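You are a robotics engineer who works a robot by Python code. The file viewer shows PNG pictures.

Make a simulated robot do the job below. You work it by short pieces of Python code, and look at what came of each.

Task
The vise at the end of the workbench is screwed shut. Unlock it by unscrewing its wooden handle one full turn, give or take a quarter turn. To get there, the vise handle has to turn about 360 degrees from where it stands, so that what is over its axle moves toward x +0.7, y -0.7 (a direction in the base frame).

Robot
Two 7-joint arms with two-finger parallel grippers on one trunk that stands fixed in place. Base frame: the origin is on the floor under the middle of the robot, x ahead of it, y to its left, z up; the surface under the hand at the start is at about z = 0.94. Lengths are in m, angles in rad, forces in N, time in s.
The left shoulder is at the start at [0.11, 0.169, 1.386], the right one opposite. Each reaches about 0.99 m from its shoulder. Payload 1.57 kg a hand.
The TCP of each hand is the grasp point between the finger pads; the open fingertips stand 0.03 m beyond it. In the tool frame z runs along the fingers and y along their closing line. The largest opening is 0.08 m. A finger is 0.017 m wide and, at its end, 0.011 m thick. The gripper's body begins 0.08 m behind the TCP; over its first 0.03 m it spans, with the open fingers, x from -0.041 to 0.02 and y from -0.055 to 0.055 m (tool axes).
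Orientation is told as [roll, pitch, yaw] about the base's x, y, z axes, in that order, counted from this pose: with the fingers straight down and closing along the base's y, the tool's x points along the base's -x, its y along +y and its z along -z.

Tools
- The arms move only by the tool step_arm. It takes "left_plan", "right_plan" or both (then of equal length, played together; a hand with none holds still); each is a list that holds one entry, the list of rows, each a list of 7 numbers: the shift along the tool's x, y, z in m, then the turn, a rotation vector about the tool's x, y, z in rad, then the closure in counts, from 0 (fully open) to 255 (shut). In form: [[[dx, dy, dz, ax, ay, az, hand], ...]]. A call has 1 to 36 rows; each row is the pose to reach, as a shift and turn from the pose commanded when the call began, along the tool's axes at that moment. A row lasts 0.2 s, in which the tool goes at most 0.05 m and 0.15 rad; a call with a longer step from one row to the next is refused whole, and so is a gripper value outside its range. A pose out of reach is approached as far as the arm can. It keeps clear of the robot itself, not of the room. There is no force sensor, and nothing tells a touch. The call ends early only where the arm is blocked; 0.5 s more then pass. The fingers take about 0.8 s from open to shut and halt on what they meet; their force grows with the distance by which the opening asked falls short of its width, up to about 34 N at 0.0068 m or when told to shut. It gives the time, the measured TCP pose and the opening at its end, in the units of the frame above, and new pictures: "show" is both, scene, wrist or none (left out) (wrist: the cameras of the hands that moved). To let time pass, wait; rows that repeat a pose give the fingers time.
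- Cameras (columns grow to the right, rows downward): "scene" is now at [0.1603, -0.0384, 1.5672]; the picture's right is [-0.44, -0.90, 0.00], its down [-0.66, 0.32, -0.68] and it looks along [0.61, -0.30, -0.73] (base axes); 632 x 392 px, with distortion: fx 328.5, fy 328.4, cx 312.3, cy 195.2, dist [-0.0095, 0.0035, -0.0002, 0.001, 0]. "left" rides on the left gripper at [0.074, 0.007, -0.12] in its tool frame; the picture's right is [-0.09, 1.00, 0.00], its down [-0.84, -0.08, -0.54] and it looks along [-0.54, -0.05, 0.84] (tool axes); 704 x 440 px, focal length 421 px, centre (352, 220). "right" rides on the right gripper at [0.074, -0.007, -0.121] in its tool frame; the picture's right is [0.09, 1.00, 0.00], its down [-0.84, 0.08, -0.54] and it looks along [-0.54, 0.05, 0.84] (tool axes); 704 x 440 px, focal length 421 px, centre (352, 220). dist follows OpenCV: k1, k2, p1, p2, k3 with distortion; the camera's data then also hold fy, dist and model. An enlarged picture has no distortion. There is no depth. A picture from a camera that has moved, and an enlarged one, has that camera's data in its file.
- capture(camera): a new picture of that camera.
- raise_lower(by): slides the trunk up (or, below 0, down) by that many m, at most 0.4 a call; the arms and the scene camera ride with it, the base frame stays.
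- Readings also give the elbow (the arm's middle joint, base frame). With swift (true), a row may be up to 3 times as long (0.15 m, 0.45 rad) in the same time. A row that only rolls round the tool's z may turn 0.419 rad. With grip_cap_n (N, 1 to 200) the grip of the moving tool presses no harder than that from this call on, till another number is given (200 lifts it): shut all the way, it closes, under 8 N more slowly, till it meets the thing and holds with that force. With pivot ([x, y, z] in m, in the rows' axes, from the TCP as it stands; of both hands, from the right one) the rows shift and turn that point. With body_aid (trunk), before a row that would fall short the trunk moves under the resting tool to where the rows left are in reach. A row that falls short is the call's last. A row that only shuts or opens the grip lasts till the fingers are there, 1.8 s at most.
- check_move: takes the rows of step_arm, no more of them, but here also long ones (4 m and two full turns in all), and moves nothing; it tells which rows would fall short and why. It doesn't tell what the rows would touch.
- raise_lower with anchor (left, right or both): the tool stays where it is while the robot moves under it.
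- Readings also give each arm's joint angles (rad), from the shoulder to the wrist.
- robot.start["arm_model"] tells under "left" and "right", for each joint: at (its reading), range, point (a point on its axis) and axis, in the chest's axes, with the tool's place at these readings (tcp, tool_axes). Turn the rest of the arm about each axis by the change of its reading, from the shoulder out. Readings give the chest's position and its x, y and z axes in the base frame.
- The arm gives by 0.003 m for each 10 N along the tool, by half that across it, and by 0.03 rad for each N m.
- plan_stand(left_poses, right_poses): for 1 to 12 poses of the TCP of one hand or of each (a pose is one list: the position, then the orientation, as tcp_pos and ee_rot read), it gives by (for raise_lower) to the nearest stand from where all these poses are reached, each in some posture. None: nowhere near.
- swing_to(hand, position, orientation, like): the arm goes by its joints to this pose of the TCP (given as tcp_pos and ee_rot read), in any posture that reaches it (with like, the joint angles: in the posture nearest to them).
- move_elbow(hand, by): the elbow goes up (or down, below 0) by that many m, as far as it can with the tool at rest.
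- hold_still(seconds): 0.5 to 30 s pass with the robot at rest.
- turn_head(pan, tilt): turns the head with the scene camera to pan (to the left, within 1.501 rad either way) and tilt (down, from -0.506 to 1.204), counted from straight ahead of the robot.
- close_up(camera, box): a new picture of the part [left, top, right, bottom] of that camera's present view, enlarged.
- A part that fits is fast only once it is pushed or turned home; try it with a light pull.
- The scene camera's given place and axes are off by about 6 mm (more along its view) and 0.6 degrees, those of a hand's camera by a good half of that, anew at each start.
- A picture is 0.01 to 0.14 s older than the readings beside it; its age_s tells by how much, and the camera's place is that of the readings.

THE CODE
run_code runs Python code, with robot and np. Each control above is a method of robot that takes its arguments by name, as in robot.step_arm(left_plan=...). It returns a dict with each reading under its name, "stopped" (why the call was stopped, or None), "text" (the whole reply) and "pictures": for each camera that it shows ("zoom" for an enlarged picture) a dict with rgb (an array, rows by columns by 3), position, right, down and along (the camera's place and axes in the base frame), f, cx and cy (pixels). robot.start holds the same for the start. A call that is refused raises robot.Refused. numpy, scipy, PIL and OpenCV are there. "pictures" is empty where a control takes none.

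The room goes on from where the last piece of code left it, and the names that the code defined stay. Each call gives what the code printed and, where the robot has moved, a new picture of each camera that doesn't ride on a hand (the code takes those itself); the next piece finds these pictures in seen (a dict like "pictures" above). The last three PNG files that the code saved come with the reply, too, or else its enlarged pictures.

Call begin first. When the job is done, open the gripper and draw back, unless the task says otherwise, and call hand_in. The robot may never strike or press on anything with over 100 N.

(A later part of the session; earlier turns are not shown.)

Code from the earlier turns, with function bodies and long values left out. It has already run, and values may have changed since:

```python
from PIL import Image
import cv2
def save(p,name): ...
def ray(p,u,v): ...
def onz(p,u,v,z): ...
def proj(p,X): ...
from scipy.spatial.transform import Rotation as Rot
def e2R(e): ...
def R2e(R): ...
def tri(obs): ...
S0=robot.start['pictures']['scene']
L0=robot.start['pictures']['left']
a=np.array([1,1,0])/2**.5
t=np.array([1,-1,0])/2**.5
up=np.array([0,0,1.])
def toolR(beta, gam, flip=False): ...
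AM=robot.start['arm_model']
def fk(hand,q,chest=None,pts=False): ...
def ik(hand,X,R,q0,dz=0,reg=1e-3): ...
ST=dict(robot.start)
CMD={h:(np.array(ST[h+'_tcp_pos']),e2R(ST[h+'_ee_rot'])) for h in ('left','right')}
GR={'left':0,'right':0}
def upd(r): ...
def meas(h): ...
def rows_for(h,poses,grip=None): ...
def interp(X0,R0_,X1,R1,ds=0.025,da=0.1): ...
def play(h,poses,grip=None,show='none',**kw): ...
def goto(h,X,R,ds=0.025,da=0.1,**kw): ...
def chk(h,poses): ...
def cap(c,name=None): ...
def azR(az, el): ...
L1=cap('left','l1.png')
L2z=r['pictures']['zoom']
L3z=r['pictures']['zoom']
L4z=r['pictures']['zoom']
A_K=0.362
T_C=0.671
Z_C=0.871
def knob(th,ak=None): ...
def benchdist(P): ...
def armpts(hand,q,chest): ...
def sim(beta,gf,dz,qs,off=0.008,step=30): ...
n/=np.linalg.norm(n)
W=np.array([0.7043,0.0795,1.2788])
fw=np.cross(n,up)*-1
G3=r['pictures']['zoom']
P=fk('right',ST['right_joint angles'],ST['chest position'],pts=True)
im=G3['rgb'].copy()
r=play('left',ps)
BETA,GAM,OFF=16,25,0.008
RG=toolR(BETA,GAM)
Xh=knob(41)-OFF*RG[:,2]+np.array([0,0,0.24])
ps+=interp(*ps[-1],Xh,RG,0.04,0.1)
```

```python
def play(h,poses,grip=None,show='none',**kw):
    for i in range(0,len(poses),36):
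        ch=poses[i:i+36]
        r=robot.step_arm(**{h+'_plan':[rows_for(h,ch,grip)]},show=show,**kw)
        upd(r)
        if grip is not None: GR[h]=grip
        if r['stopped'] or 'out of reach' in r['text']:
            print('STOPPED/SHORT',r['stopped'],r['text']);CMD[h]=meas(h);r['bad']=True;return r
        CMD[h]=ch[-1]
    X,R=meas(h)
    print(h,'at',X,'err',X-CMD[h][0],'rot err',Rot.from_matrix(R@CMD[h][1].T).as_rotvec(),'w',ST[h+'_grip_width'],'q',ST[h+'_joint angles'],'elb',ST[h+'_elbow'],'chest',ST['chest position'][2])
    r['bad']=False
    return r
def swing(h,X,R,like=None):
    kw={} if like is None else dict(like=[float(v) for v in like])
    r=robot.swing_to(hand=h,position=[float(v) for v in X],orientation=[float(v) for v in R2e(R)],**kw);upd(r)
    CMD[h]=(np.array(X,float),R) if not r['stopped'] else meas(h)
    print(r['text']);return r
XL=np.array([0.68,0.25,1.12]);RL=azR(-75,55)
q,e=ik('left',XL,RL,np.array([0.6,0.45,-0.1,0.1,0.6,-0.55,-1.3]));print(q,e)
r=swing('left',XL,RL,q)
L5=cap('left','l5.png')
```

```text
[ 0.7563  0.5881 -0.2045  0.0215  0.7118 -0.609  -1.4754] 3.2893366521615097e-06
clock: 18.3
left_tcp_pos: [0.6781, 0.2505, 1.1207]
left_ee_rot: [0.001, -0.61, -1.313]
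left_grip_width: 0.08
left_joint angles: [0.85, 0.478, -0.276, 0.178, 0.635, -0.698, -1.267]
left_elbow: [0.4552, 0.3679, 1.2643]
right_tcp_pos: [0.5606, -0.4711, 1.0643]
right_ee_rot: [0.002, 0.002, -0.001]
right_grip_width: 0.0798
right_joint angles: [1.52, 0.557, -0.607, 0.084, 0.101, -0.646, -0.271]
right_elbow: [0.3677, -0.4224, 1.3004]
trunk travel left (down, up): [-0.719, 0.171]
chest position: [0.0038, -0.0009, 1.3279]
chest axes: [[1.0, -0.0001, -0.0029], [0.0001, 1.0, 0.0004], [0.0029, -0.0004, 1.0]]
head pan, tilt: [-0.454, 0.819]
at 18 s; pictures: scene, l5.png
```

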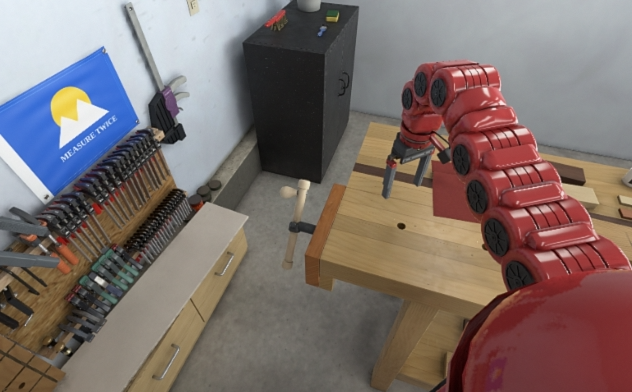

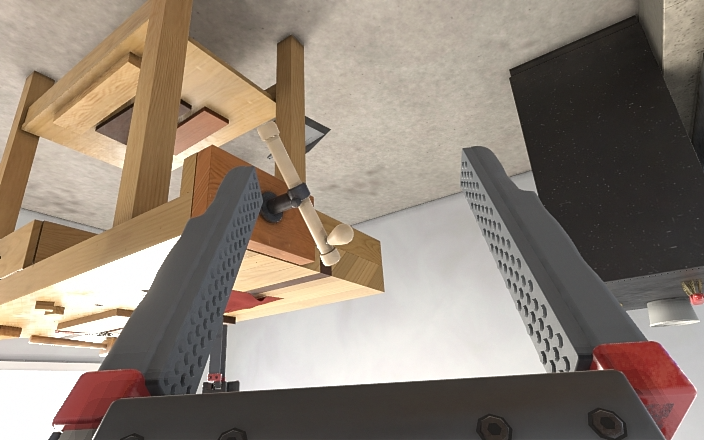

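```python
def trunk(by,**kw):
    z0=ST['chest position'][2]
    r=robot.raise_lower(by=by,**kw);upd(r)
    for h in ('left','right'):
        if kw.get('anchor') not in (h,'both'): CMD[h]=(CMD[h][0]+np.array([0,0,by]),CMD[h][1])
    print(r['text']);return r
r=trunk(0.08)
print(CMD['left'][0],CMD['right'][0])
dzc=ST['chest position'][2]-1.3
HUP=dzc+0.25
Xh=knob(41)-OFF*RG[:,2]+np.array([0,0,HUP])
q,e=ik('right',Xh,RG,np.array([-0.04,0.43,-0.16,0.26,-1.18,-0.59,2.21]),dzc);print(Xh,q,e)
r=swing('right',Xh,RG,q)
R1=cap('right','r1.png')
```

```text
clock: 20.6
left_tcp_pos: [0.6796, 0.2514, 1.1962]
left_ee_rot: [0.0, -0.61, -1.311]
left_grip_width: 0.08
left_joint angles: [0.873, 0.499, -0.288, 0.162, 0.667, -0.693, -1.253]
left_elbow: [0.4566, 0.3696, 1.3423]
right_tcp_pos: [0.5604, -0.4702, 1.1387]
right_ee_rot: [0.002, 0.002, -0.001]
right_grip_width: 0.0798
right_joint angles: [1.52, 0.583, -0.602, 0.077, 0.18, -0.644, -0.26]
right_elbow: [0.3674, -0.4208, 1.3802]
right hand out of reach, approached as far as the arm can: row 1
trunk travel left (down, up): [-0.789, 0.101]
chest position: [0.0045, -0.0006, 1.3901]
chest axes: [[1.0, 0.0, -0.003], [0.0, 1.0, 0.0003], [0.003, -0.0003, 1.0]]
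head pan, tilt: [-0.454, 0.819]
[0.68 0.25 1.2 ] [ 0.5609 -0.4712  1.1438]
[ 0.7665 -0.2514  1.2785] [-0.0727  0.4445 -0.1462  0.2509 -1.2375 -0.5778  2.2354] 5.305542258804004e-07
clock: 25.1
left_tcp_pos: [0.6797, 0.2506, 1.1975]
left_ee_rot: [0.0, -0.61, -1.311]
left_grip_width: 0.08
left_joint angles: [0.871, 0.532, -0.278, 0.147, 0.73, -0.693, -1.229]
left_elbow: [0.4576, 0.3746, 1.3368]
right_tcp_pos: [0.7671, -0.2504, 1.279]
right_ee_rot: [1.15, -0.118, -2.612]
right_grip_width: 0.0798
right_joint angles: [0.548, 0.59, -0.557, 0.049, -1.012, -0.6, 2.806]
right_elbow: [0.4772, -0.1157, 1.3481]
trunk travel left (down, up): [-0.789, 0.101]
chest position: [0.0044, 0.0003, 1.3594]
chest axes: [[1.0, 0.0, -0.0034], [0.0, 1.0, -0.0006], [0.0034, 0.0006, 1.0]]
head pan, tilt: [-0.454, 0.819]
at 25 s; pictures: scene, r1.png
```

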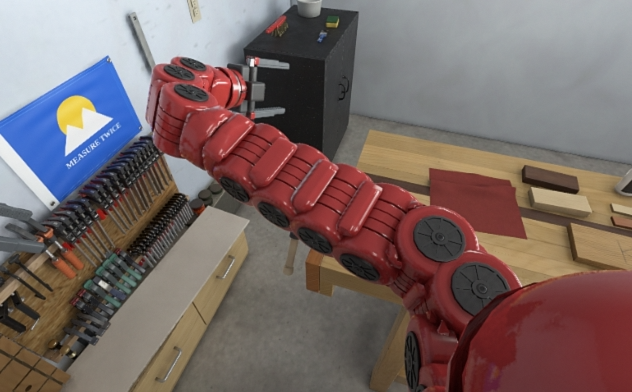

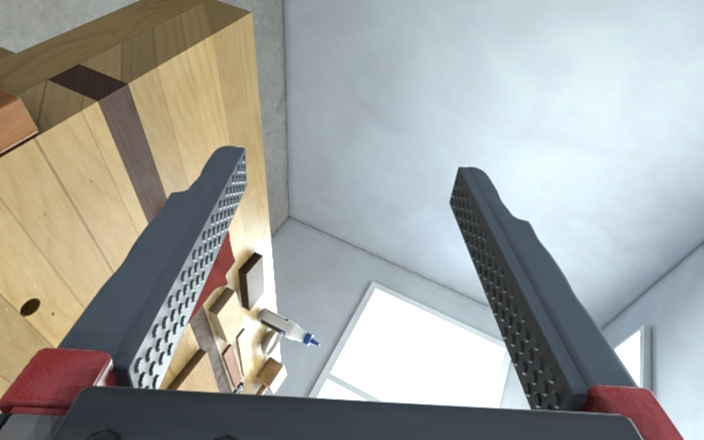

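```python
def circ(th0,th1,dzv=0,step=10,R=None,**k):
    R=RG if R is None else R
    n=int(np.ceil(abs(th1-th0)/step))
    return [(knob(th,**k)-OFF*R[:,2]+np.array([0,0,dzv]),R) for th in np.linspace(th0,th1,n+1)[1:]]
r=chk('right',circ(41,401,HUP))
r=robot.plan_stand(right_poses=[list(map(float,X))+list(map(float,R2e(R))) for X,R in circ(41,401,0,30)]);print(r['text'])
```

```text
every row is in reach
by: -0.3
at 25 s; pictures: scene
```

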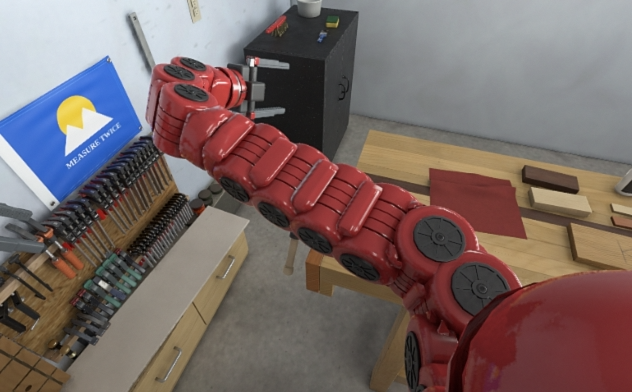

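```python
for th in range(41,401,45):
    r=play('right',circ(th,th+45,HUP,step=7.5))
    ch=np.array(ST['chest position'])
    ap=armpts('right',ST['right_joint angles'],ch)-[0,0,HUP]
    print('   th',th+45,'bench clr %.3f'%benchdist(ap).min(), 'model err',fk('right',ST['right_joint angles'],ch)[0]-meas('right')[0])
    if r['bad']:break
```

```text
right at [ 0.7881 -0.273   1.2211] err [ 0.0011 -0.001   0.0008] rot err [-0.002   0.0003 -0.0064] w 0.0798 q [0.496, 0.555, -0.497, 0.024, -1.084, -0.553, 2.892] elb [0.4919, -0.1231, 1.3181] chest 1.3594
   th 86 bench clr 0.132 model err [-0.0122 -0.008   0.0213]
right at [ 0.771  -0.2585  1.1587] err [-0.0014 -0.0011  0.0001] rot err [0.0024 0.0006 0.0022] w 0.0798 q [0.449, 0.431, -0.496, 0.099, -1.398, -0.552, 2.796] elb [0.4746, -0.1041, 1.2407] chest 1.3586
   th 131 bench clr 0.132 model err [ 0.006  -0.0119  0.0117]
right at [ 0.7297 -0.2157  1.1283] err [-0.0016  0.0005 -0.0013] rot err [ 0.0007 -0.0004  0.0024] w 0.0798 q [0.279, 0.319, -0.489, 0.195, -1.681, -0.548, 2.658] elb [0.433, -0.0483, 1.1823] chest 1.3624
   th 176 bench clr 0.165 model err [ 0.0059  0.0012 -0.0096]
right at [ 0.6871 -0.1736  1.1493] err [-0.0005 -0.001  -0.0009] rot err [0.0024 0.0006 0.0002] w 0.0798 q [0.162, 0.291, -0.532, 0.244, -1.855, -0.571, 2.553] elb [0.401, -0.0005, 1.182] chest 1.3588
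   th 221 bench clr 0.190 model err [ 0.0059  0.0118 -0.0166]
right at [ 0.667  -0.1512  1.2086] err [-0.0001  0.0009  0.0002] rot err [0.0024 0.0006 0.0002] w 0.0798 q [0.023, 0.323, -0.513, 0.281, -1.887, -0.604, 2.391] elb [0.3912, 0.0248, 1.2117] chest 1.3571
   th 266 bench clr 0.218 model err [ 0.001   0.0259 -0.0291]
right at [ 0.6824 -0.1663  1.2713] err [0.0007 0.0003 0.0012] rot err [0.0014 0.0023 0.0002] w 0.0798 q [0.073, 0.389, -0.497, 0.264, -1.773, -0.634, 2.306] elb [0.4213, 0.0063, 1.2544] chest 1.3571
   th 311 bench clr 0.209 model err [ 0.0066  0.0244 -0.0335]
right at [ 0.7228 -0.2095  1.3004] err [-0.0001 -0.0017  0.0013] rot err [ 0.0033  0.0011 -0.0009] w 0.0798 q [0.129, 0.445, -0.419, 0.236, -1.532, -0.628, 2.302] elb [0.4622, -0.0332, 1.2862] chest 1.357
   th 356 bench clr 0.192 model err [ 0.0109  0.0212 -0.0308]
right at [ 0.7662 -0.2492  1.2775] err [-0.0003  0.0022 -0.001 ] rot err [ 0.0033  0.0011 -0.0009] w 0.0798 q [0.133, 0.461, -0.325, 0.201, -1.34, -0.592, 2.396] elb [0.4888, -0.0714, 1.2846] chest 1.3582
   th 401 bench clr 0.176 model err [ 0.0059  0.0162 -0.0242]
at 39 s; pictures: scene
```

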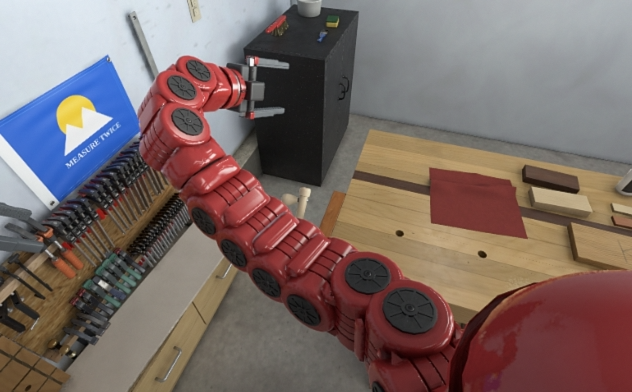

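```python
r=play('right',circ(41,120,HUP,step=7.5))
def barpt(th,s,aa=0.318,dzv=0):
    q=np.radians(th);return aa*a+(T_C+s*np.sin(q))*t+(Z_C+s*np.cos(q)+dzv)*up
def overlay(p,th,dzv=0,name='o.png',da=0):
    im=p['rgb'].copy()
    for s in np.linspace(-0.115,0.115,9):
        X=barpt(th,s,0.318+da,dzv);z=(X-p['position'])@p['along'];u=proj(p,X)
        cv2.circle(im,tuple(int(round(v)) for v in u),int(p['f']*0.013/z),(0,255,0),1)
    X=knob(th,A_K+da)+[0,0,dzv];z=(X-p['position'])@p['along'];u=proj(p,X)
    cv2.circle(im,tuple(int(round(v)) for v in u),int(p['f']*0.016/z),(0,255,255),1)
    Image.fromarray(im).save(name)
r=robot.close_up(camera='scene',box=[120,60,380,260]);D1=r['pictures']['zoom'];overlay(D1,120,HUP,'o1.png')
D2=cap('left');overlay(D2,120,HUP,'o2.png')
```

```text
right at [ 0.7783 -0.263   1.1722] err [-0.0008  0.0011  0.0004] rot err [0.0024 0.0006 0.0012] w 0.0798 q [0.082, 0.394, -0.258, 0.195, -1.328, -0.534, 2.559] elb [0.4848, -0.0788, 1.2148] chest 1.3618
at 41 s; pictures: scene, o1.png, o2.png
```

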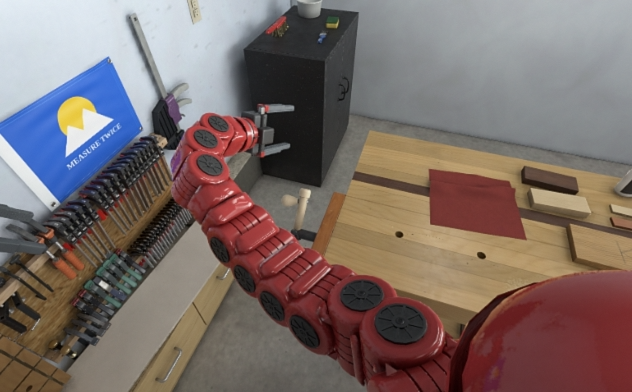

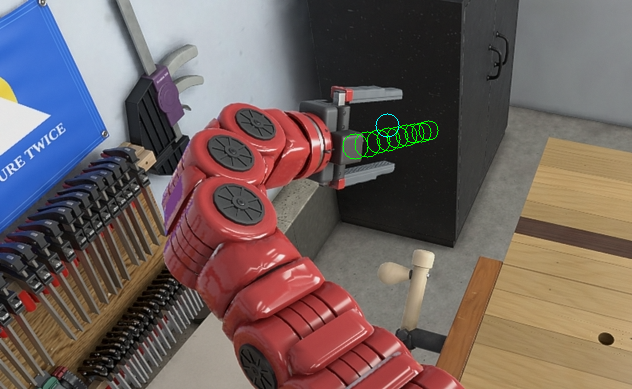

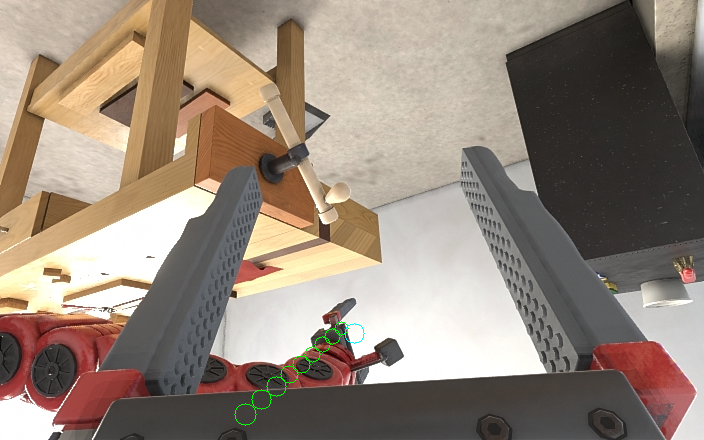

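```python
Sx=seen['scene']
r=robot.turn_head(pan=0.6,tilt=0.8);upd(r);S2=r['pictures']['scene'];save(S2,'s2.png')
for o in ([(L0,583,237),(Sx,68,263)],[(L0,603,222),(Sx,47,273)],[(L0,583,237),(Sx,47,273)],[(L0,625,55),(Sx,58,384)]):
    X,e=tri(o);print(X,e,'a,t',X@a,X@t)
```

```text
[1.1409 0.4928 0.5392] [0.019178064090047697, 0.019178064090047534] a,t 1.1551603270352608 0.45827496486694125
[1.1356 0.5565 0.5167] [0.035224170182699785, 0.03522417018269988] a,t 1.196517065129837 0.40946941416059496
[1.3556 0.684  0.2719] [0.04356205354806501, 0.04356205354806525] a,t 1.4421913976911198 0.4748950578913453
[0.9058 0.7199 0.1444] [0.015359455368203169, 0.015359455368203304] a,t 1.1495314164810164 0.13145639659234587
at 43 s; pictures: scene, s2.png
```

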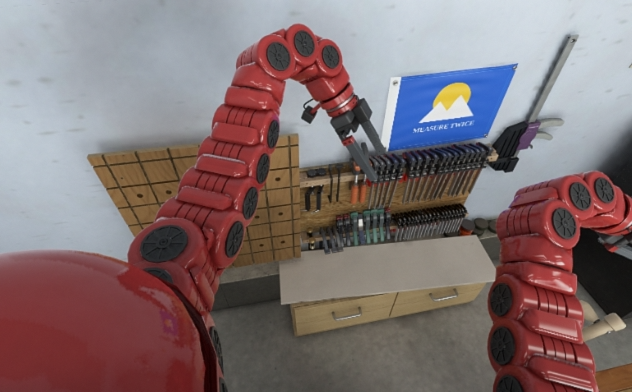

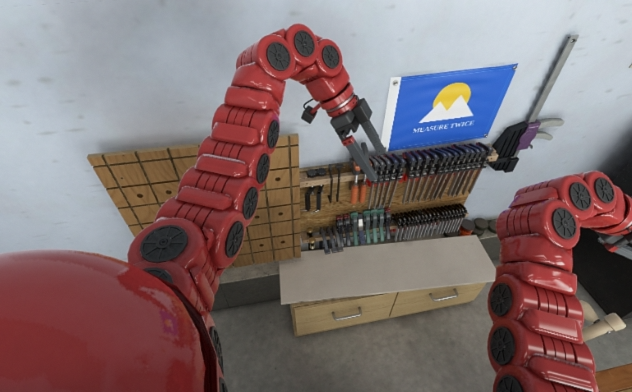

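```python
r=robot.turn_head(pan=-0.3,tilt=0.65);upd(r)
Xpre=knob(41)-0.09*RG[:,2]
ps=interp(*CMD['right'],Xpre+[0,0,HUP],RG)
chk('right',ps)
r=play('right',ps)
if not r['bad']:
    r=trunk(-0.2)
    print(CMD['right'][0],meas('right')[0])
    R2=cap('right');overlay(R2,41,0,'o1.png')
```

```text
every row is in reach
right at [ 0.7304 -0.1833  1.3122] err [-0.0016  0.0016  0.0004] rot err [ 0.0012 -0.0013  0.0034] w 0.0798 q [0.063, 0.476, -0.38, 0.208, -1.452, -0.644, 2.368] elb [0.464, -0.0213, 1.3038] chest 1.3585
clock: 49.6
left_tcp_pos: [0.6791, 0.2518, 0.9963]
left_ee_rot: [-0.001, -0.608, -1.312]
left_grip_width: 0.08
left_joint angles: [0.869, 0.536, -0.276, 0.143, 0.735, -0.693, -1.229]
left_elbow: [0.4572, 0.3765, 1.1413]
right_tcp_pos: [0.7297, -0.1848, 1.1122]
right_ee_rot: [1.149, -0.116, -2.609]
right_grip_width: 0.0798
right_joint angles: [0.091, 0.48, -0.398, 0.201, -1.447, -0.648, 2.384]
right_elbow: [0.4631, -0.0243, 1.106]
trunk travel left (down, up): [-0.559, 0.331]
chest position: [0.0046, 0.0014, 1.157]
chest axes: [[1.0, 0.0, -0.0035], [0.0, 1.0, -0.001], [0.0035, 0.001, 1.0]]
head pan, tilt: [-0.302, 0.651]
[ 0.732  -0.1849  1.1118] [ 0.7297 -0.1848  1.1122]
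at 50 s; pictures: scene, o1.png
```

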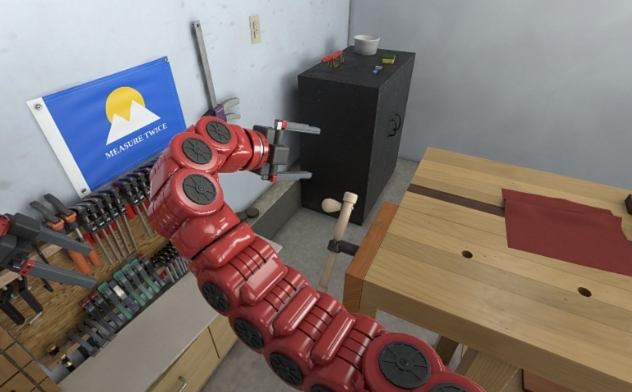

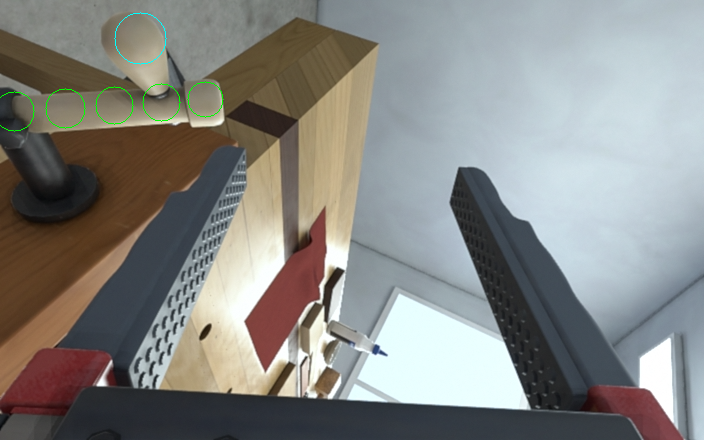

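```python
r=trunk(-0.07);R3=cap('right');overlay(R3,41,0,'o1.png')
r=trunk(-0.07);R4=cap('right');overlay(R4,41,0,'o2.png')
print(CMD['right'][0],meas('right')[0],Xpre)
L6=cap('left');overlay(L6,41,0,'o3.png')
```

```text
clock: 51.1
left_tcp_pos: [0.6795, 0.2511, 0.9277]
left_ee_rot: [-0.001, -0.608, -1.312]
left_grip_width: 0.08
left_joint angles: [0.871, 0.534, -0.278, 0.143, 0.731, -0.691, -1.23]
left_elbow: [0.4544, 0.3709, 1.0733]
right_tcp_pos: [0.7296, -0.1845, 1.0432]
right_ee_rot: [1.149, -0.116, -2.609]
right_grip_width: 0.0798
right_joint angles: [0.093, 0.478, -0.4, 0.202, -1.452, -0.646, 2.384]
right_elbow: [0.4639, -0.0246, 1.0361]
trunk travel left (down, up): [-0.489, 0.401]
chest position: [0.0033, 0.0003, 1.089]
chest axes: [[1.0, 0.0, -0.0032], [0.0, 1.0, -0.0009], [0.0032, 0.0009, 1.0]]
head pan, tilt: [-0.302, 0.651]
clock: 52.6
left_tcp_pos: [0.6793, 0.2523, 0.8567]
left_ee_rot: [-0.001, -0.61, -1.31]
left_grip_width: 0.08
left_joint angles: [0.869, 0.534, -0.278, 0.143, 0.733, -0.691, -1.232]
left_elbow: [0.4554, 0.3726, 1.002]
right_tcp_pos: [0.7291, -0.1846, 0.9728]
right_ee_rot: [1.149, -0.116, -2.609]
right_grip_width: 0.0798
right_joint angles: [0.086, 0.478, -0.394, 0.202, -1.45, -0.646, 2.382]
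right_elbow: [0.4626, -0.0243, 0.9644]
trunk travel left (down, up): [-0.419, 0.471]
chest position: [0.0029, 0.0008, 1.0179]
chest axes: [[1.0, 0.0, -0.0033], [0.0, 1.0, -0.001], [0.0033, 0.001, 1.0]]
head pan, tilt: [-0.302, 0.651]
[ 0.732  -0.1849  0.9718] [ 0.7291 -0.1846  0.9728] [ 0.732  -0.1849  0.9717]
at 53 s; pictures: scene, o1.png, o2.png, o3.png
```

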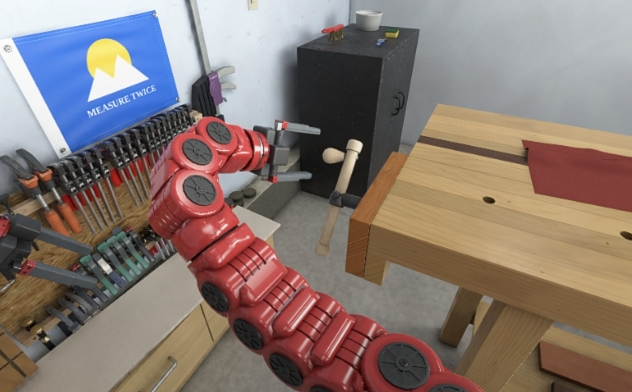

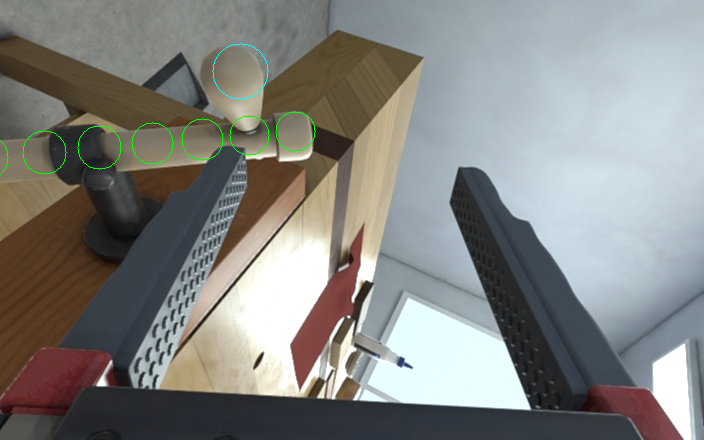

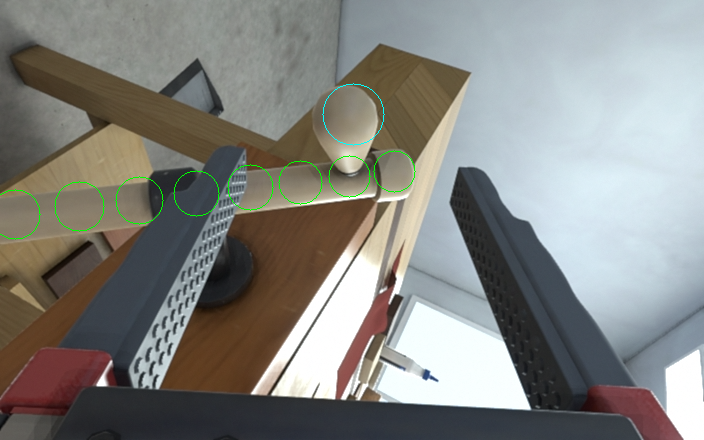

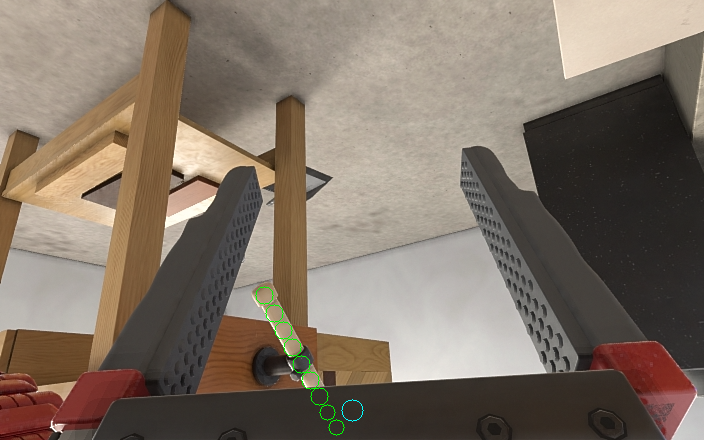

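```python
def at(X): return np.array([X@a,X@t,X[2]])
for k,o in {'knob':[(R2,133,42),(R3,233,77),(R4,345,117)],'root':[(R2,157,92),(R3,249,126),(R4,348,166)],'cap':[(R2,204,104),(R3,294,136),(R4,394,175)],'flange':[(R2,55,194),(R3,123,229)]}.items():
    X,e=tri(o);print(k,at(X),np.round(e,4))
X,e=tri([(R2,133,42),(R3,233,77),(R4,345,117),(L3z,436,295),(L4z,418,318),(L2z,305,330)]);print('knob all',at(X),np.round(e,4))
X,e=tri([(R3,75,155),(L3z,307,197),(L4z,343,207),(L6,299,363)]);print('hub all',at(X),np.round(e,4))
X,e=tri([(R2,55,194),(R3,123,229),(L3z,251,250),(L4z,252,222),(L1,307,311)]);print('flange all',at(X),np.round(e,4))
r=robot.close_up(camera='right',box=[250,50,470,250]);R4z=r['pictures']['zoom'];save(R4z,'o1.png')
r=robot.close_up(camera='scene',box=[250,100,420,290]);S4z=r['pictures']['zoom'];save(S4z,'o2.png')
print(proj(R4,meas('right')[0]))
```

```text
knob [0.3597 0.7239 0.9321] [0.0003 0.0009 0.0007]
root [0.3248 0.7282 0.9352] [0.0005 0.0009 0.0004]
cap [0.3167 0.7437 0.959 ] [0.0004 0.0003 0.0007]
flange [0.2338 0.6714 0.8544] [0.0011 0.0011]
knob all [0.3625 0.723  0.934 ] [0.0016 0.0024 0.0016 0.0016 0.0003 0.0032]
hub all [0.321  0.6609 0.8704] [0.0038 0.0025 0.0034 0.0009]
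flange all [0.2554 0.6645 0.8756] [0.0022 0.0044 0.0031 0.0015 0.0031]
[352.7771 211.2854]
at 53 s; pictures: o1.png, o2.png
```

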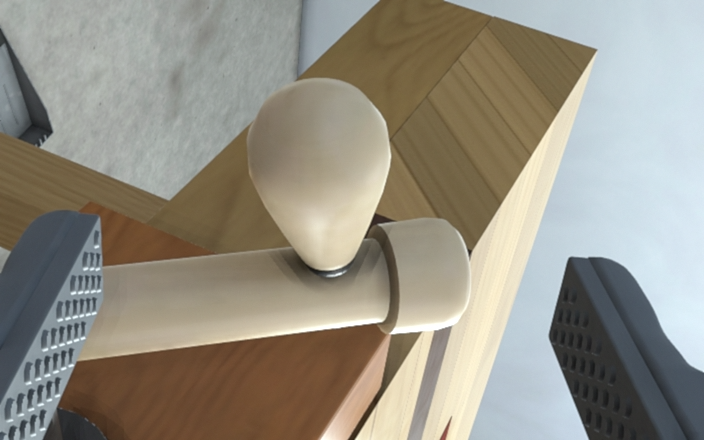

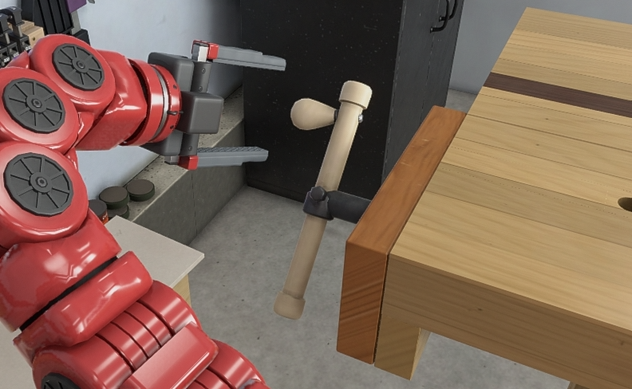

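```python
def ona(p,u,v,aa):
    o,d=ray(p,u,v);return o+d*(aa-o@a)/(d@a)
for nm,p,hub,root,kn in [('R3',R3,(75,155),(249,128),(233,77)),('L3z',L3z,(307,197),(399,321),(436,295))]:
    h=at(ona(p,*hub,0.318));ro=at(ona(p,*root,0.330));k=at(ona(p,*kn,0.362))
    print(nm,h,ro,k,np.linalg.norm((ro-h)[1:]),np.linalg.norm((k-h)[1:]))
T_C,Z_C,RAD=0.670,0.870,0.0845
TH0=40.7
r=goto('right',knob(TH0)-0.045*RG[:,2],RG,ds=0.012)
R5=cap('right');overlay(R5,TH0,0,'o1.png')
r=robot.close_up(camera='scene',box=[250,100,420,290]);save(r['pictures']['zoom'],'o2.png')
```

```text
R3 [0.318  0.6592 0.8652] [0.33   0.7208 0.942 ] [0.362  0.7198 0.9359] 0.09844618875000653 0.09311279838961554
L3z [0.318  0.6667 0.8657] [0.33   0.7286 0.938 ] [0.362  0.7264 0.9328] 0.0951667209466487 0.08985602327189934
right at [ 0.7469 -0.2199  0.9544] err [-0.0028  0.0004  0.0021] rot err [0.0024 0.0006 0.0012] w 0.0798 q [0.103, 0.464, -0.353, 0.209, -1.401, -0.616, 2.374] elb [0.4788, -0.049, 0.9491] chest 1.0178
at 54 s; pictures: scene, o1.png, o2.png
```

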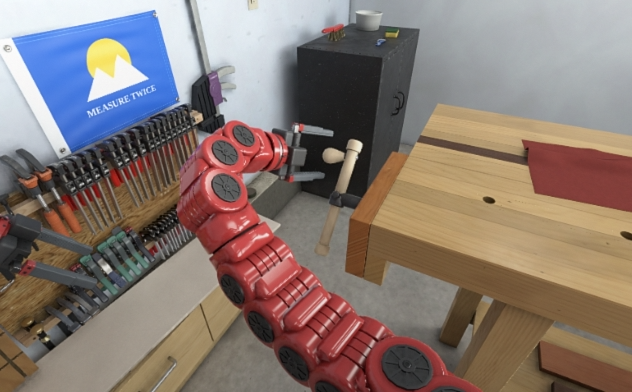

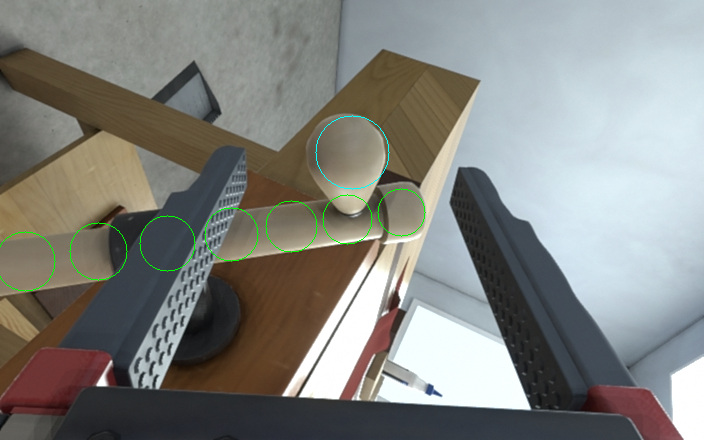

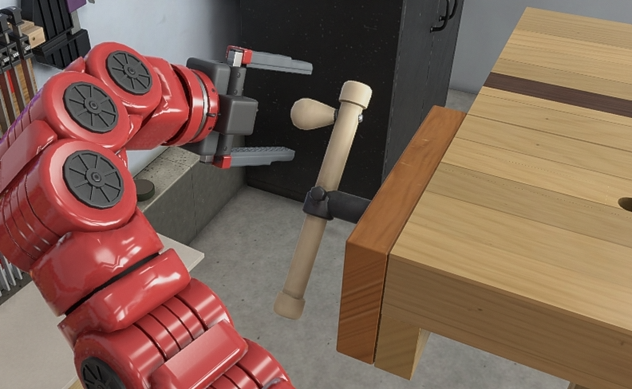

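```python
def ring(im,p,c,ax,r,col,sc=1,o=(0,0)):
    e1=np.cross(ax,[0.3,0.2,0.9]);e1/=np.linalg.norm(e1);e2=np.cross(ax,e1)
    P=np.array([(proj(p,c+r*(np.cos(q)*e1+np.sin(q)*e2))+0.5-o)*sc-0.5 for q in np.linspace(0,2*np.pi,48)])
    cv2.polylines(im,[np.round(P*16).astype(np.int32)],True,col,1,cv2.LINE_AA,4)
def crop_overlay(p,tc,zc,th,half=90,sc=3):
    c=tc*t+zc*up;u=proj(p,c+0.29*a);o=np.round(u-half).astype(int)
    M=np.float32([[sc,0,-o[0]*sc+(sc-1)/2],[0,sc,-o[1]*sc+(sc-1)/2]])
    im=cv2.warpAffine(p['rgb'],M,(2*half*sc,2*half*sc),flags=cv2.INTER_CUBIC)
    im=(255*(im/255.)**0.7).astype(np.uint8)
    ring(im,p,c+0.255*a,a,0.028,(0,255,0),sc,o)
    for aa in (0.255,0.30): ring(im,p,c+aa*a,a,0.0135,(255,255,0),sc,o)
    d=np.sin(np.radians(th))*t+np.cos(np.radians(th))*up
    for s in (-0.012,0.012): ring(im,p,c+0.318*a+s*d,d,0.017,(0,255,255),sc,o)
    return im
ims=[crop_overlay(p,0.670,0.870,41) for p in (L3z,L4z,R3,R2)]
Image.fromarray(np.vstack([np.hstack(ims[:2]),np.hstack(ims[2:])])).save('o1.png')
```

```text
at 54 s; pictures: o1.png
```

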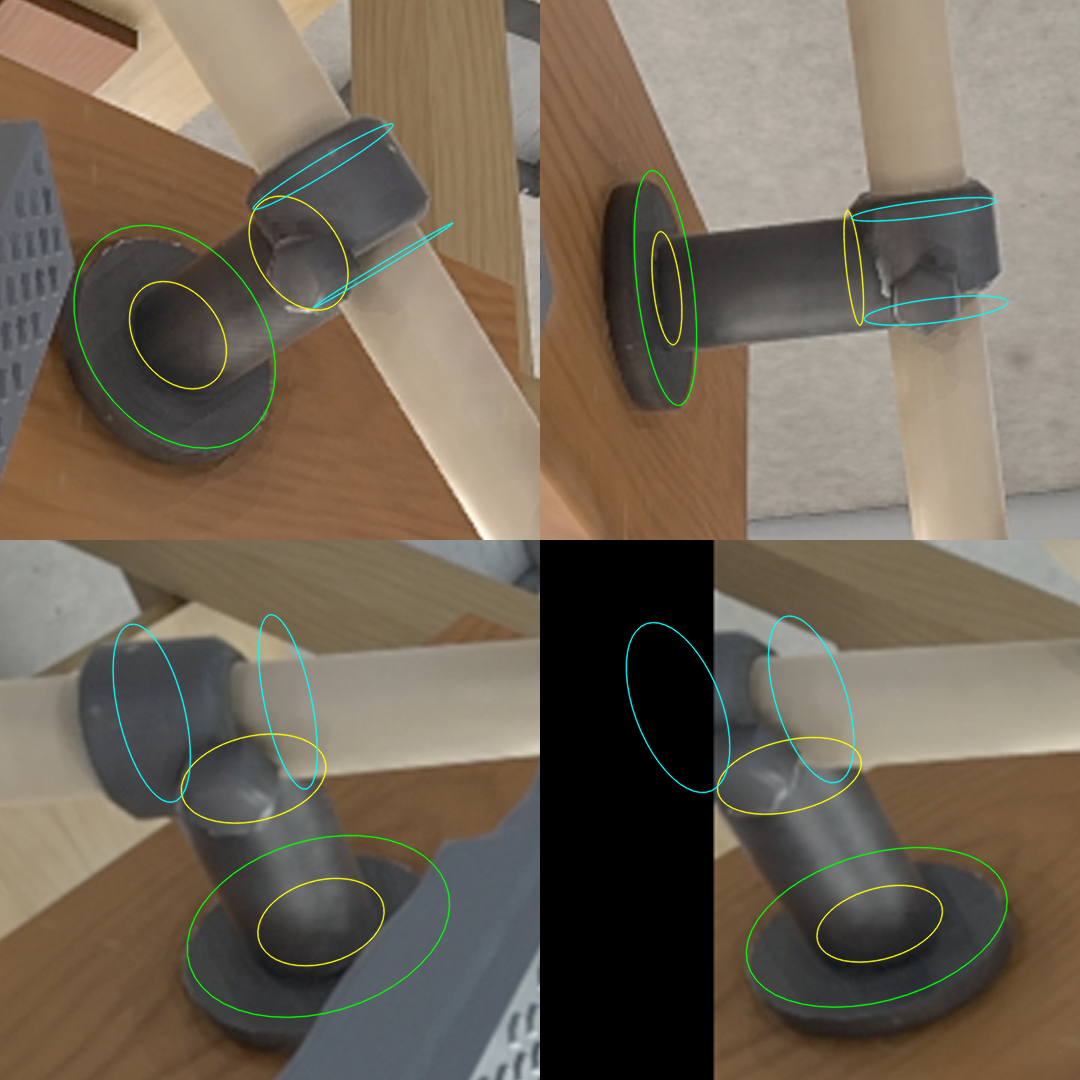

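```python
T_C,Z_C,RAD,TH0=0.670,0.870,0.084,41.0
OFF=0.006
r=goto('right',knob(TH0)-OFF*RG[:,2],RG,ds=0.01)
R6=cap('right');overlay(R6,TH0,0,'o1.png')
r=robot.close_up(camera='scene',box=[270,100,400,240]);save(r['pictures']['zoom'],'o2.png')
r=chk('right',circ(41,401))
```

```text
right at [ 0.7649 -0.2514  0.9382] err [-0.0013  0.0005  0.0024] rot err [0.0024 0.0006 0.0012] w 0.0798 q [0.117, 0.457, -0.312, 0.206, -1.337, -0.588, 2.386] elb [0.4903, -0.0747, 0.9427] chest 1.0178
every row is in reach
at 55 s; pictures: scene, o1.png, o2.png
```

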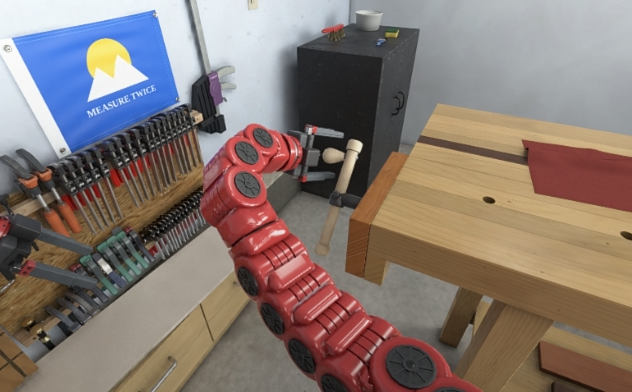

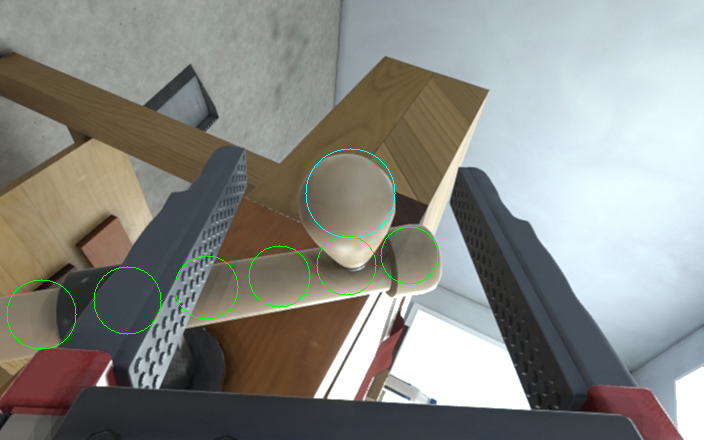

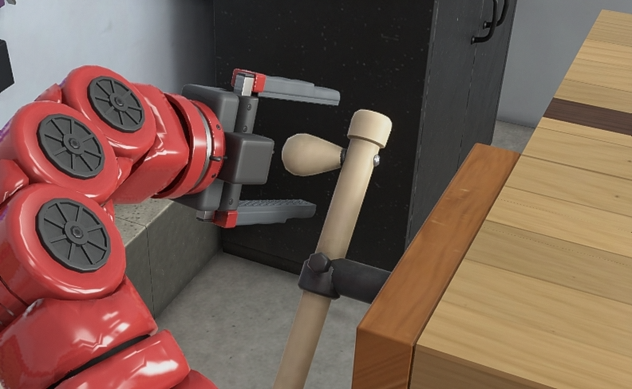

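```python
r=play('right',[CMD['right']]*3,grip=255,grip_cap_n=30)
R7=cap('right','o1.png')
r=robot.close_up(camera='scene',box=[270,100,400,240]);save(r['pictures']['zoom'],'o2.png')
print(at(meas('right')[0]),at(CMD['right'][0]))
```

```text
right at [ 0.7651 -0.25    0.9354] err [-0.0011  0.0019 -0.0004] rot err [-0.0011  0.0066  0.0002] w 0.0323 q [0.117, 0.456, -0.312, 0.206, -1.34, -0.588, 2.381] elb [0.4886, -0.0684, 0.9376] chest 1.0178
[0.3642 0.7178 0.9354] [0.3637 0.7199 0.9358]
at 57 s; pictures: scene, o1.png, o2.png
```

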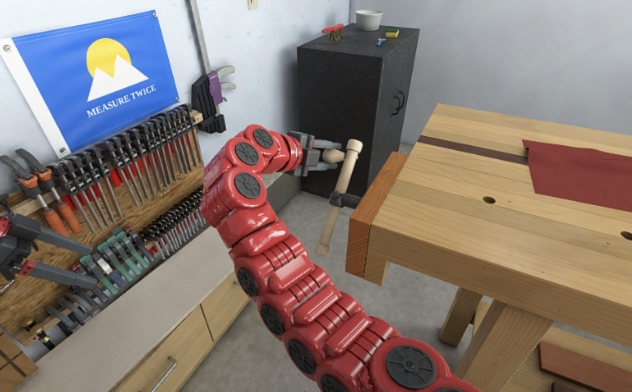

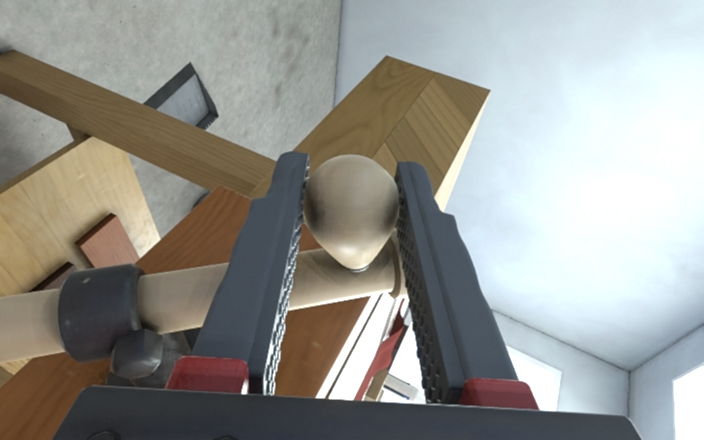

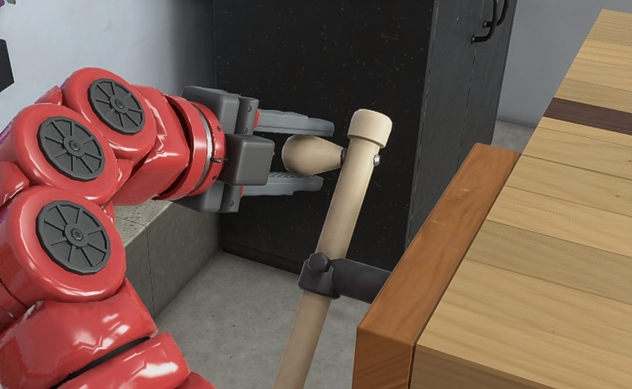

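```python
PITCH=0.004
TH=TH0;LOG=[]
def gp(th): return (knob(th,A_K+PITCH*(th-TH0)/360)-OFF*RG[:,2],RG)
def turn(d,step=3):
    global TH
    n=int(np.ceil(abs(d)/step))
    r=play('right',[gp(th) for th in np.linspace(TH,TH+d,n+1)[1:]])
    if not r['bad']: TH+=d
    X=meas('right')[0];K=at(X+OFF*RG[:,2]);e=X-CMD['right'][0];q=np.radians(TH)
    rad=np.sin(q)*t+np.cos(q)*up;tan=np.cos(q)*t-np.sin(q)*up
    print('TH',TH,'meas ang %.1f'%np.degrees(np.arctan2(K[1]-T_C,K[2]-Z_C)),'err a/rad/tan mm',np.round(1000*np.array([e@a,e@rad,e@tan]),1))
    LOG.append((TH,K));return r
def look(box=[270,100,420,290]):
    p=cap('right');overlay(p,TH,0,'o1.png',PITCH*(TH-TH0)/360)
    r=robot.close_up(camera='scene',box=box);save(r['pictures']['zoom'],'o2.png')
    return p,r['pictures']['zoom']
r=turn(15,2);V=look()
```

```text
right at [ 0.7747 -0.2619  0.9215] err [-0.0019  0.0001  0.0021] rot err [ 0.0075 -0.0081 -0.0068] w 0.0323 q [0.108, 0.454, -0.284, 0.195, -1.299, -0.574, 2.436] elb [0.4936, -0.0805, 0.9335] chest 1.018
TH 56.0 meas ang 54.3 err a/rad/tan mm [-1.2 -0.  -2.5]
at 59 s; pictures: scene, o1.png, o2.png
```

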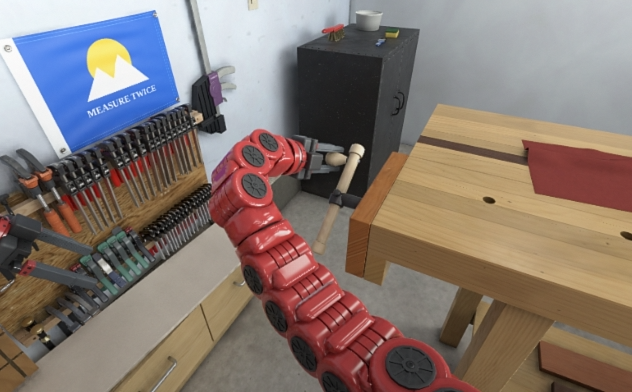

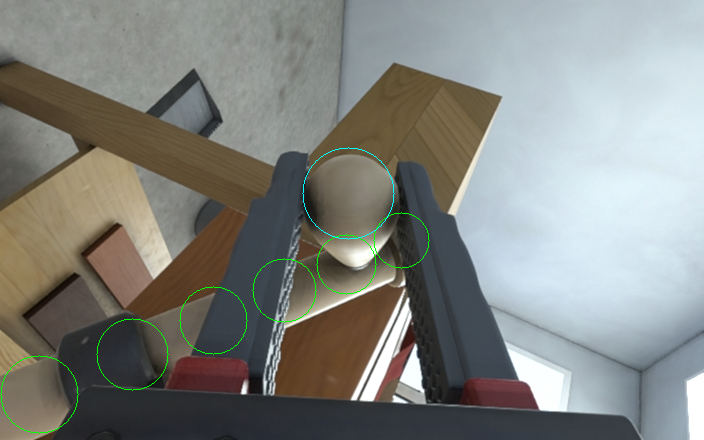

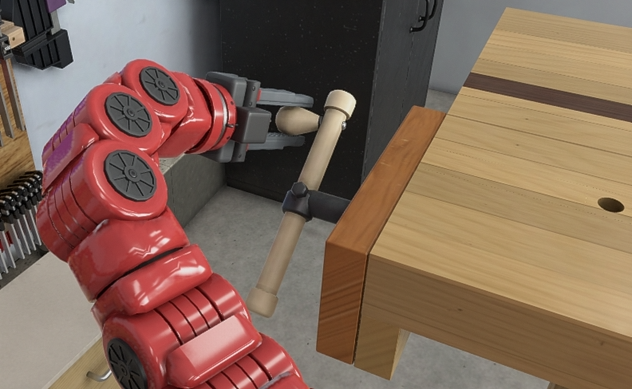

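```python
r=turn(15,2.5)
if not r['bad']: r=turn(15,2.5)
V=look()
```

```text
right at [ 0.7829 -0.2696  0.9023] err [-0.0007 -0.0008  0.0025] rot err [ 0.0075 -0.0081 -0.0068] w 0.0327 q [0.101, 0.449, -0.264, 0.188, -1.278, -0.56, 2.475] elb [0.4975, -0.0831, 0.9249] chest 1.0179
TH 71.0 meas ang 69.4 err a/rad/tan mm [-1.   0.9 -2.4]
right at [ 0.7854 -0.273   0.8819] err [-0.0014 -0.0012  0.0036] rot err [ 0.0063 -0.01   -0.0086] w 0.0329 q [0.089, 0.438, -0.248, 0.185, -1.271, -0.55, 2.51] elb [0.4985, -0.0873, 0.9137] chest 1.0189
TH 86.0 meas ang 83.5 err a/rad/tan mm [-1.8  0.1 -3.6]
at 62 s; pictures: scene, o1.png, o2.png
```

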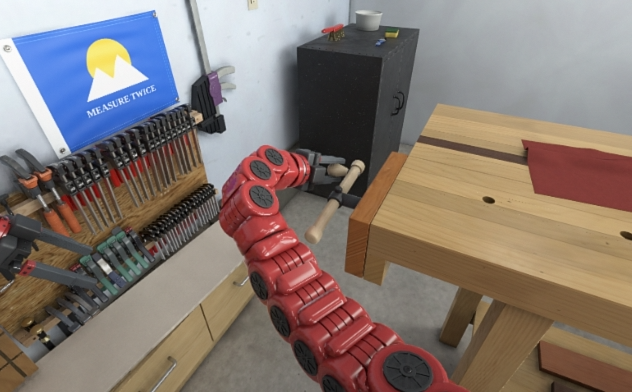

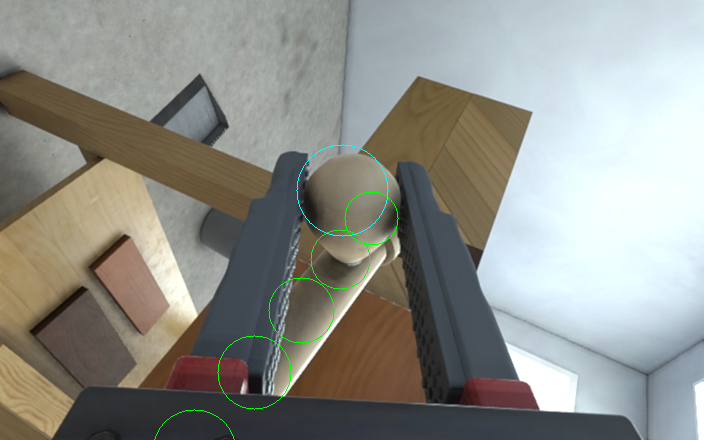

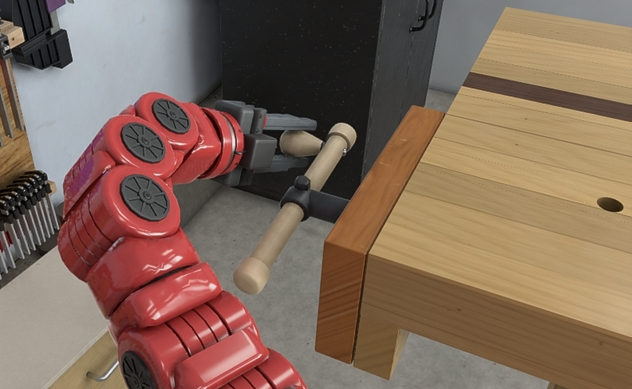

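```python
r=turn(17,2.5)
V=look();save(V[1],'o3.png')
if not r['bad']:
    r=turn(17,2.5);V=look()
```

```text
right at [ 0.7834 -0.273   0.8544] err [-0.0022 -0.0027  0.0009] rot err [ 0.0068 -0.005  -0.0079] w 0.0329 q [0.073, 0.417, -0.236, 0.19, -1.283, -0.539, 2.531] elb [0.4931, -0.085, 0.8898] chest 1.0174
TH 103.0 meas ang 102.4 err a/rad/tan mm [-3.4  0.2 -0.9]
right at [ 0.7786 -0.2671  0.8305] err [-0.0007 -0.0034  0.0001] rot err [ 0.0045 -0.0029 -0.0098] w 0.0327 q [0.099, 0.398, -0.267, 0.19, -1.332, -0.536, 2.571] elb [0.4868, -0.0825, 0.8733] chest 1.0179
TH 120.0 meas ang 119.3 err a/rad/tan mm [-2.8  1.6 -1. ]
at 66 s; pictures: scene, o3.png, o1.png, o2.png
```

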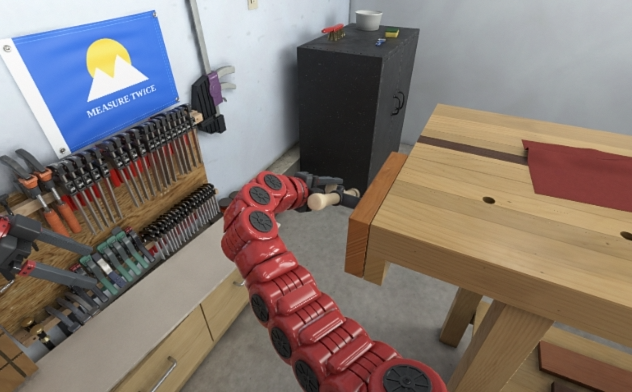

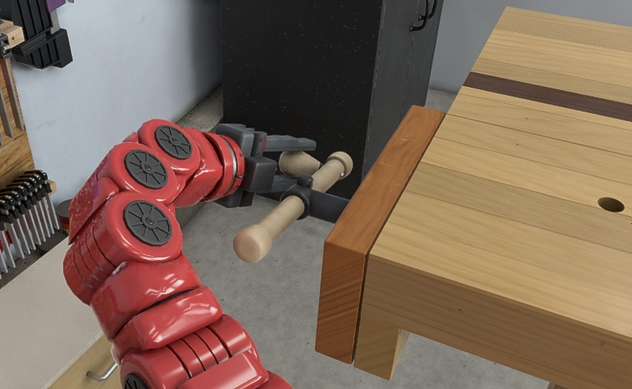

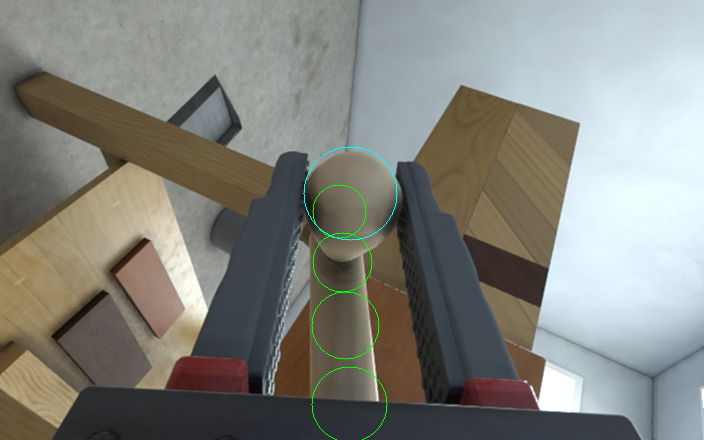

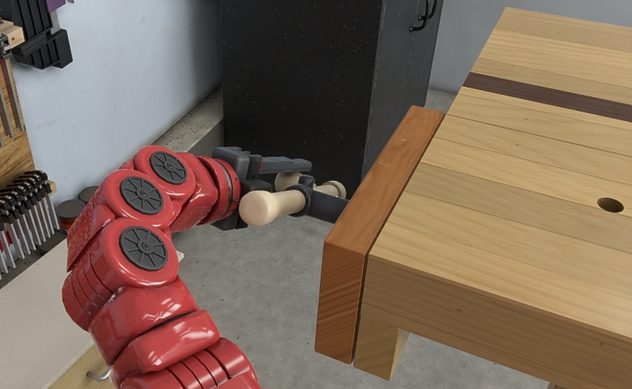

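```python
A_K-=0.001
for i in range(2):
    r=turn(30,3)
    if r['bad']:break
V=look()
```

```text
right at [ 0.7569 -0.2444  0.8004] err [-0.0002 -0.0019  0.0007] rot err [ 0.0026 -0.0017 -0.0027] w 0.0321 q [0.044, 0.353, -0.272, 0.225, -1.41, -0.538, 2.56] elb [0.4629, -0.0612, 0.8416] chest 1.0188
TH 150.0 meas ang 149.0 err a/rad/tan mm [-1.5  0.  -1.4]
right at [ 0.7258 -0.2133  0.7882] err [-0.0018 -0.0008 -0.0002] rot err [-0.0001 -0.001  -0.0025] w 0.0315 q [-0.038, 0.316, -0.286, 0.264, -1.504, -0.552, 2.524] elb [0.4381, -0.0277, 0.8228] chest 1.0188
TH 180.0 meas ang -179.5 err a/rad/tan mm [-1.8  0.2  0.7]
at 71 s; pictures: scene, o1.png, o2.png
```

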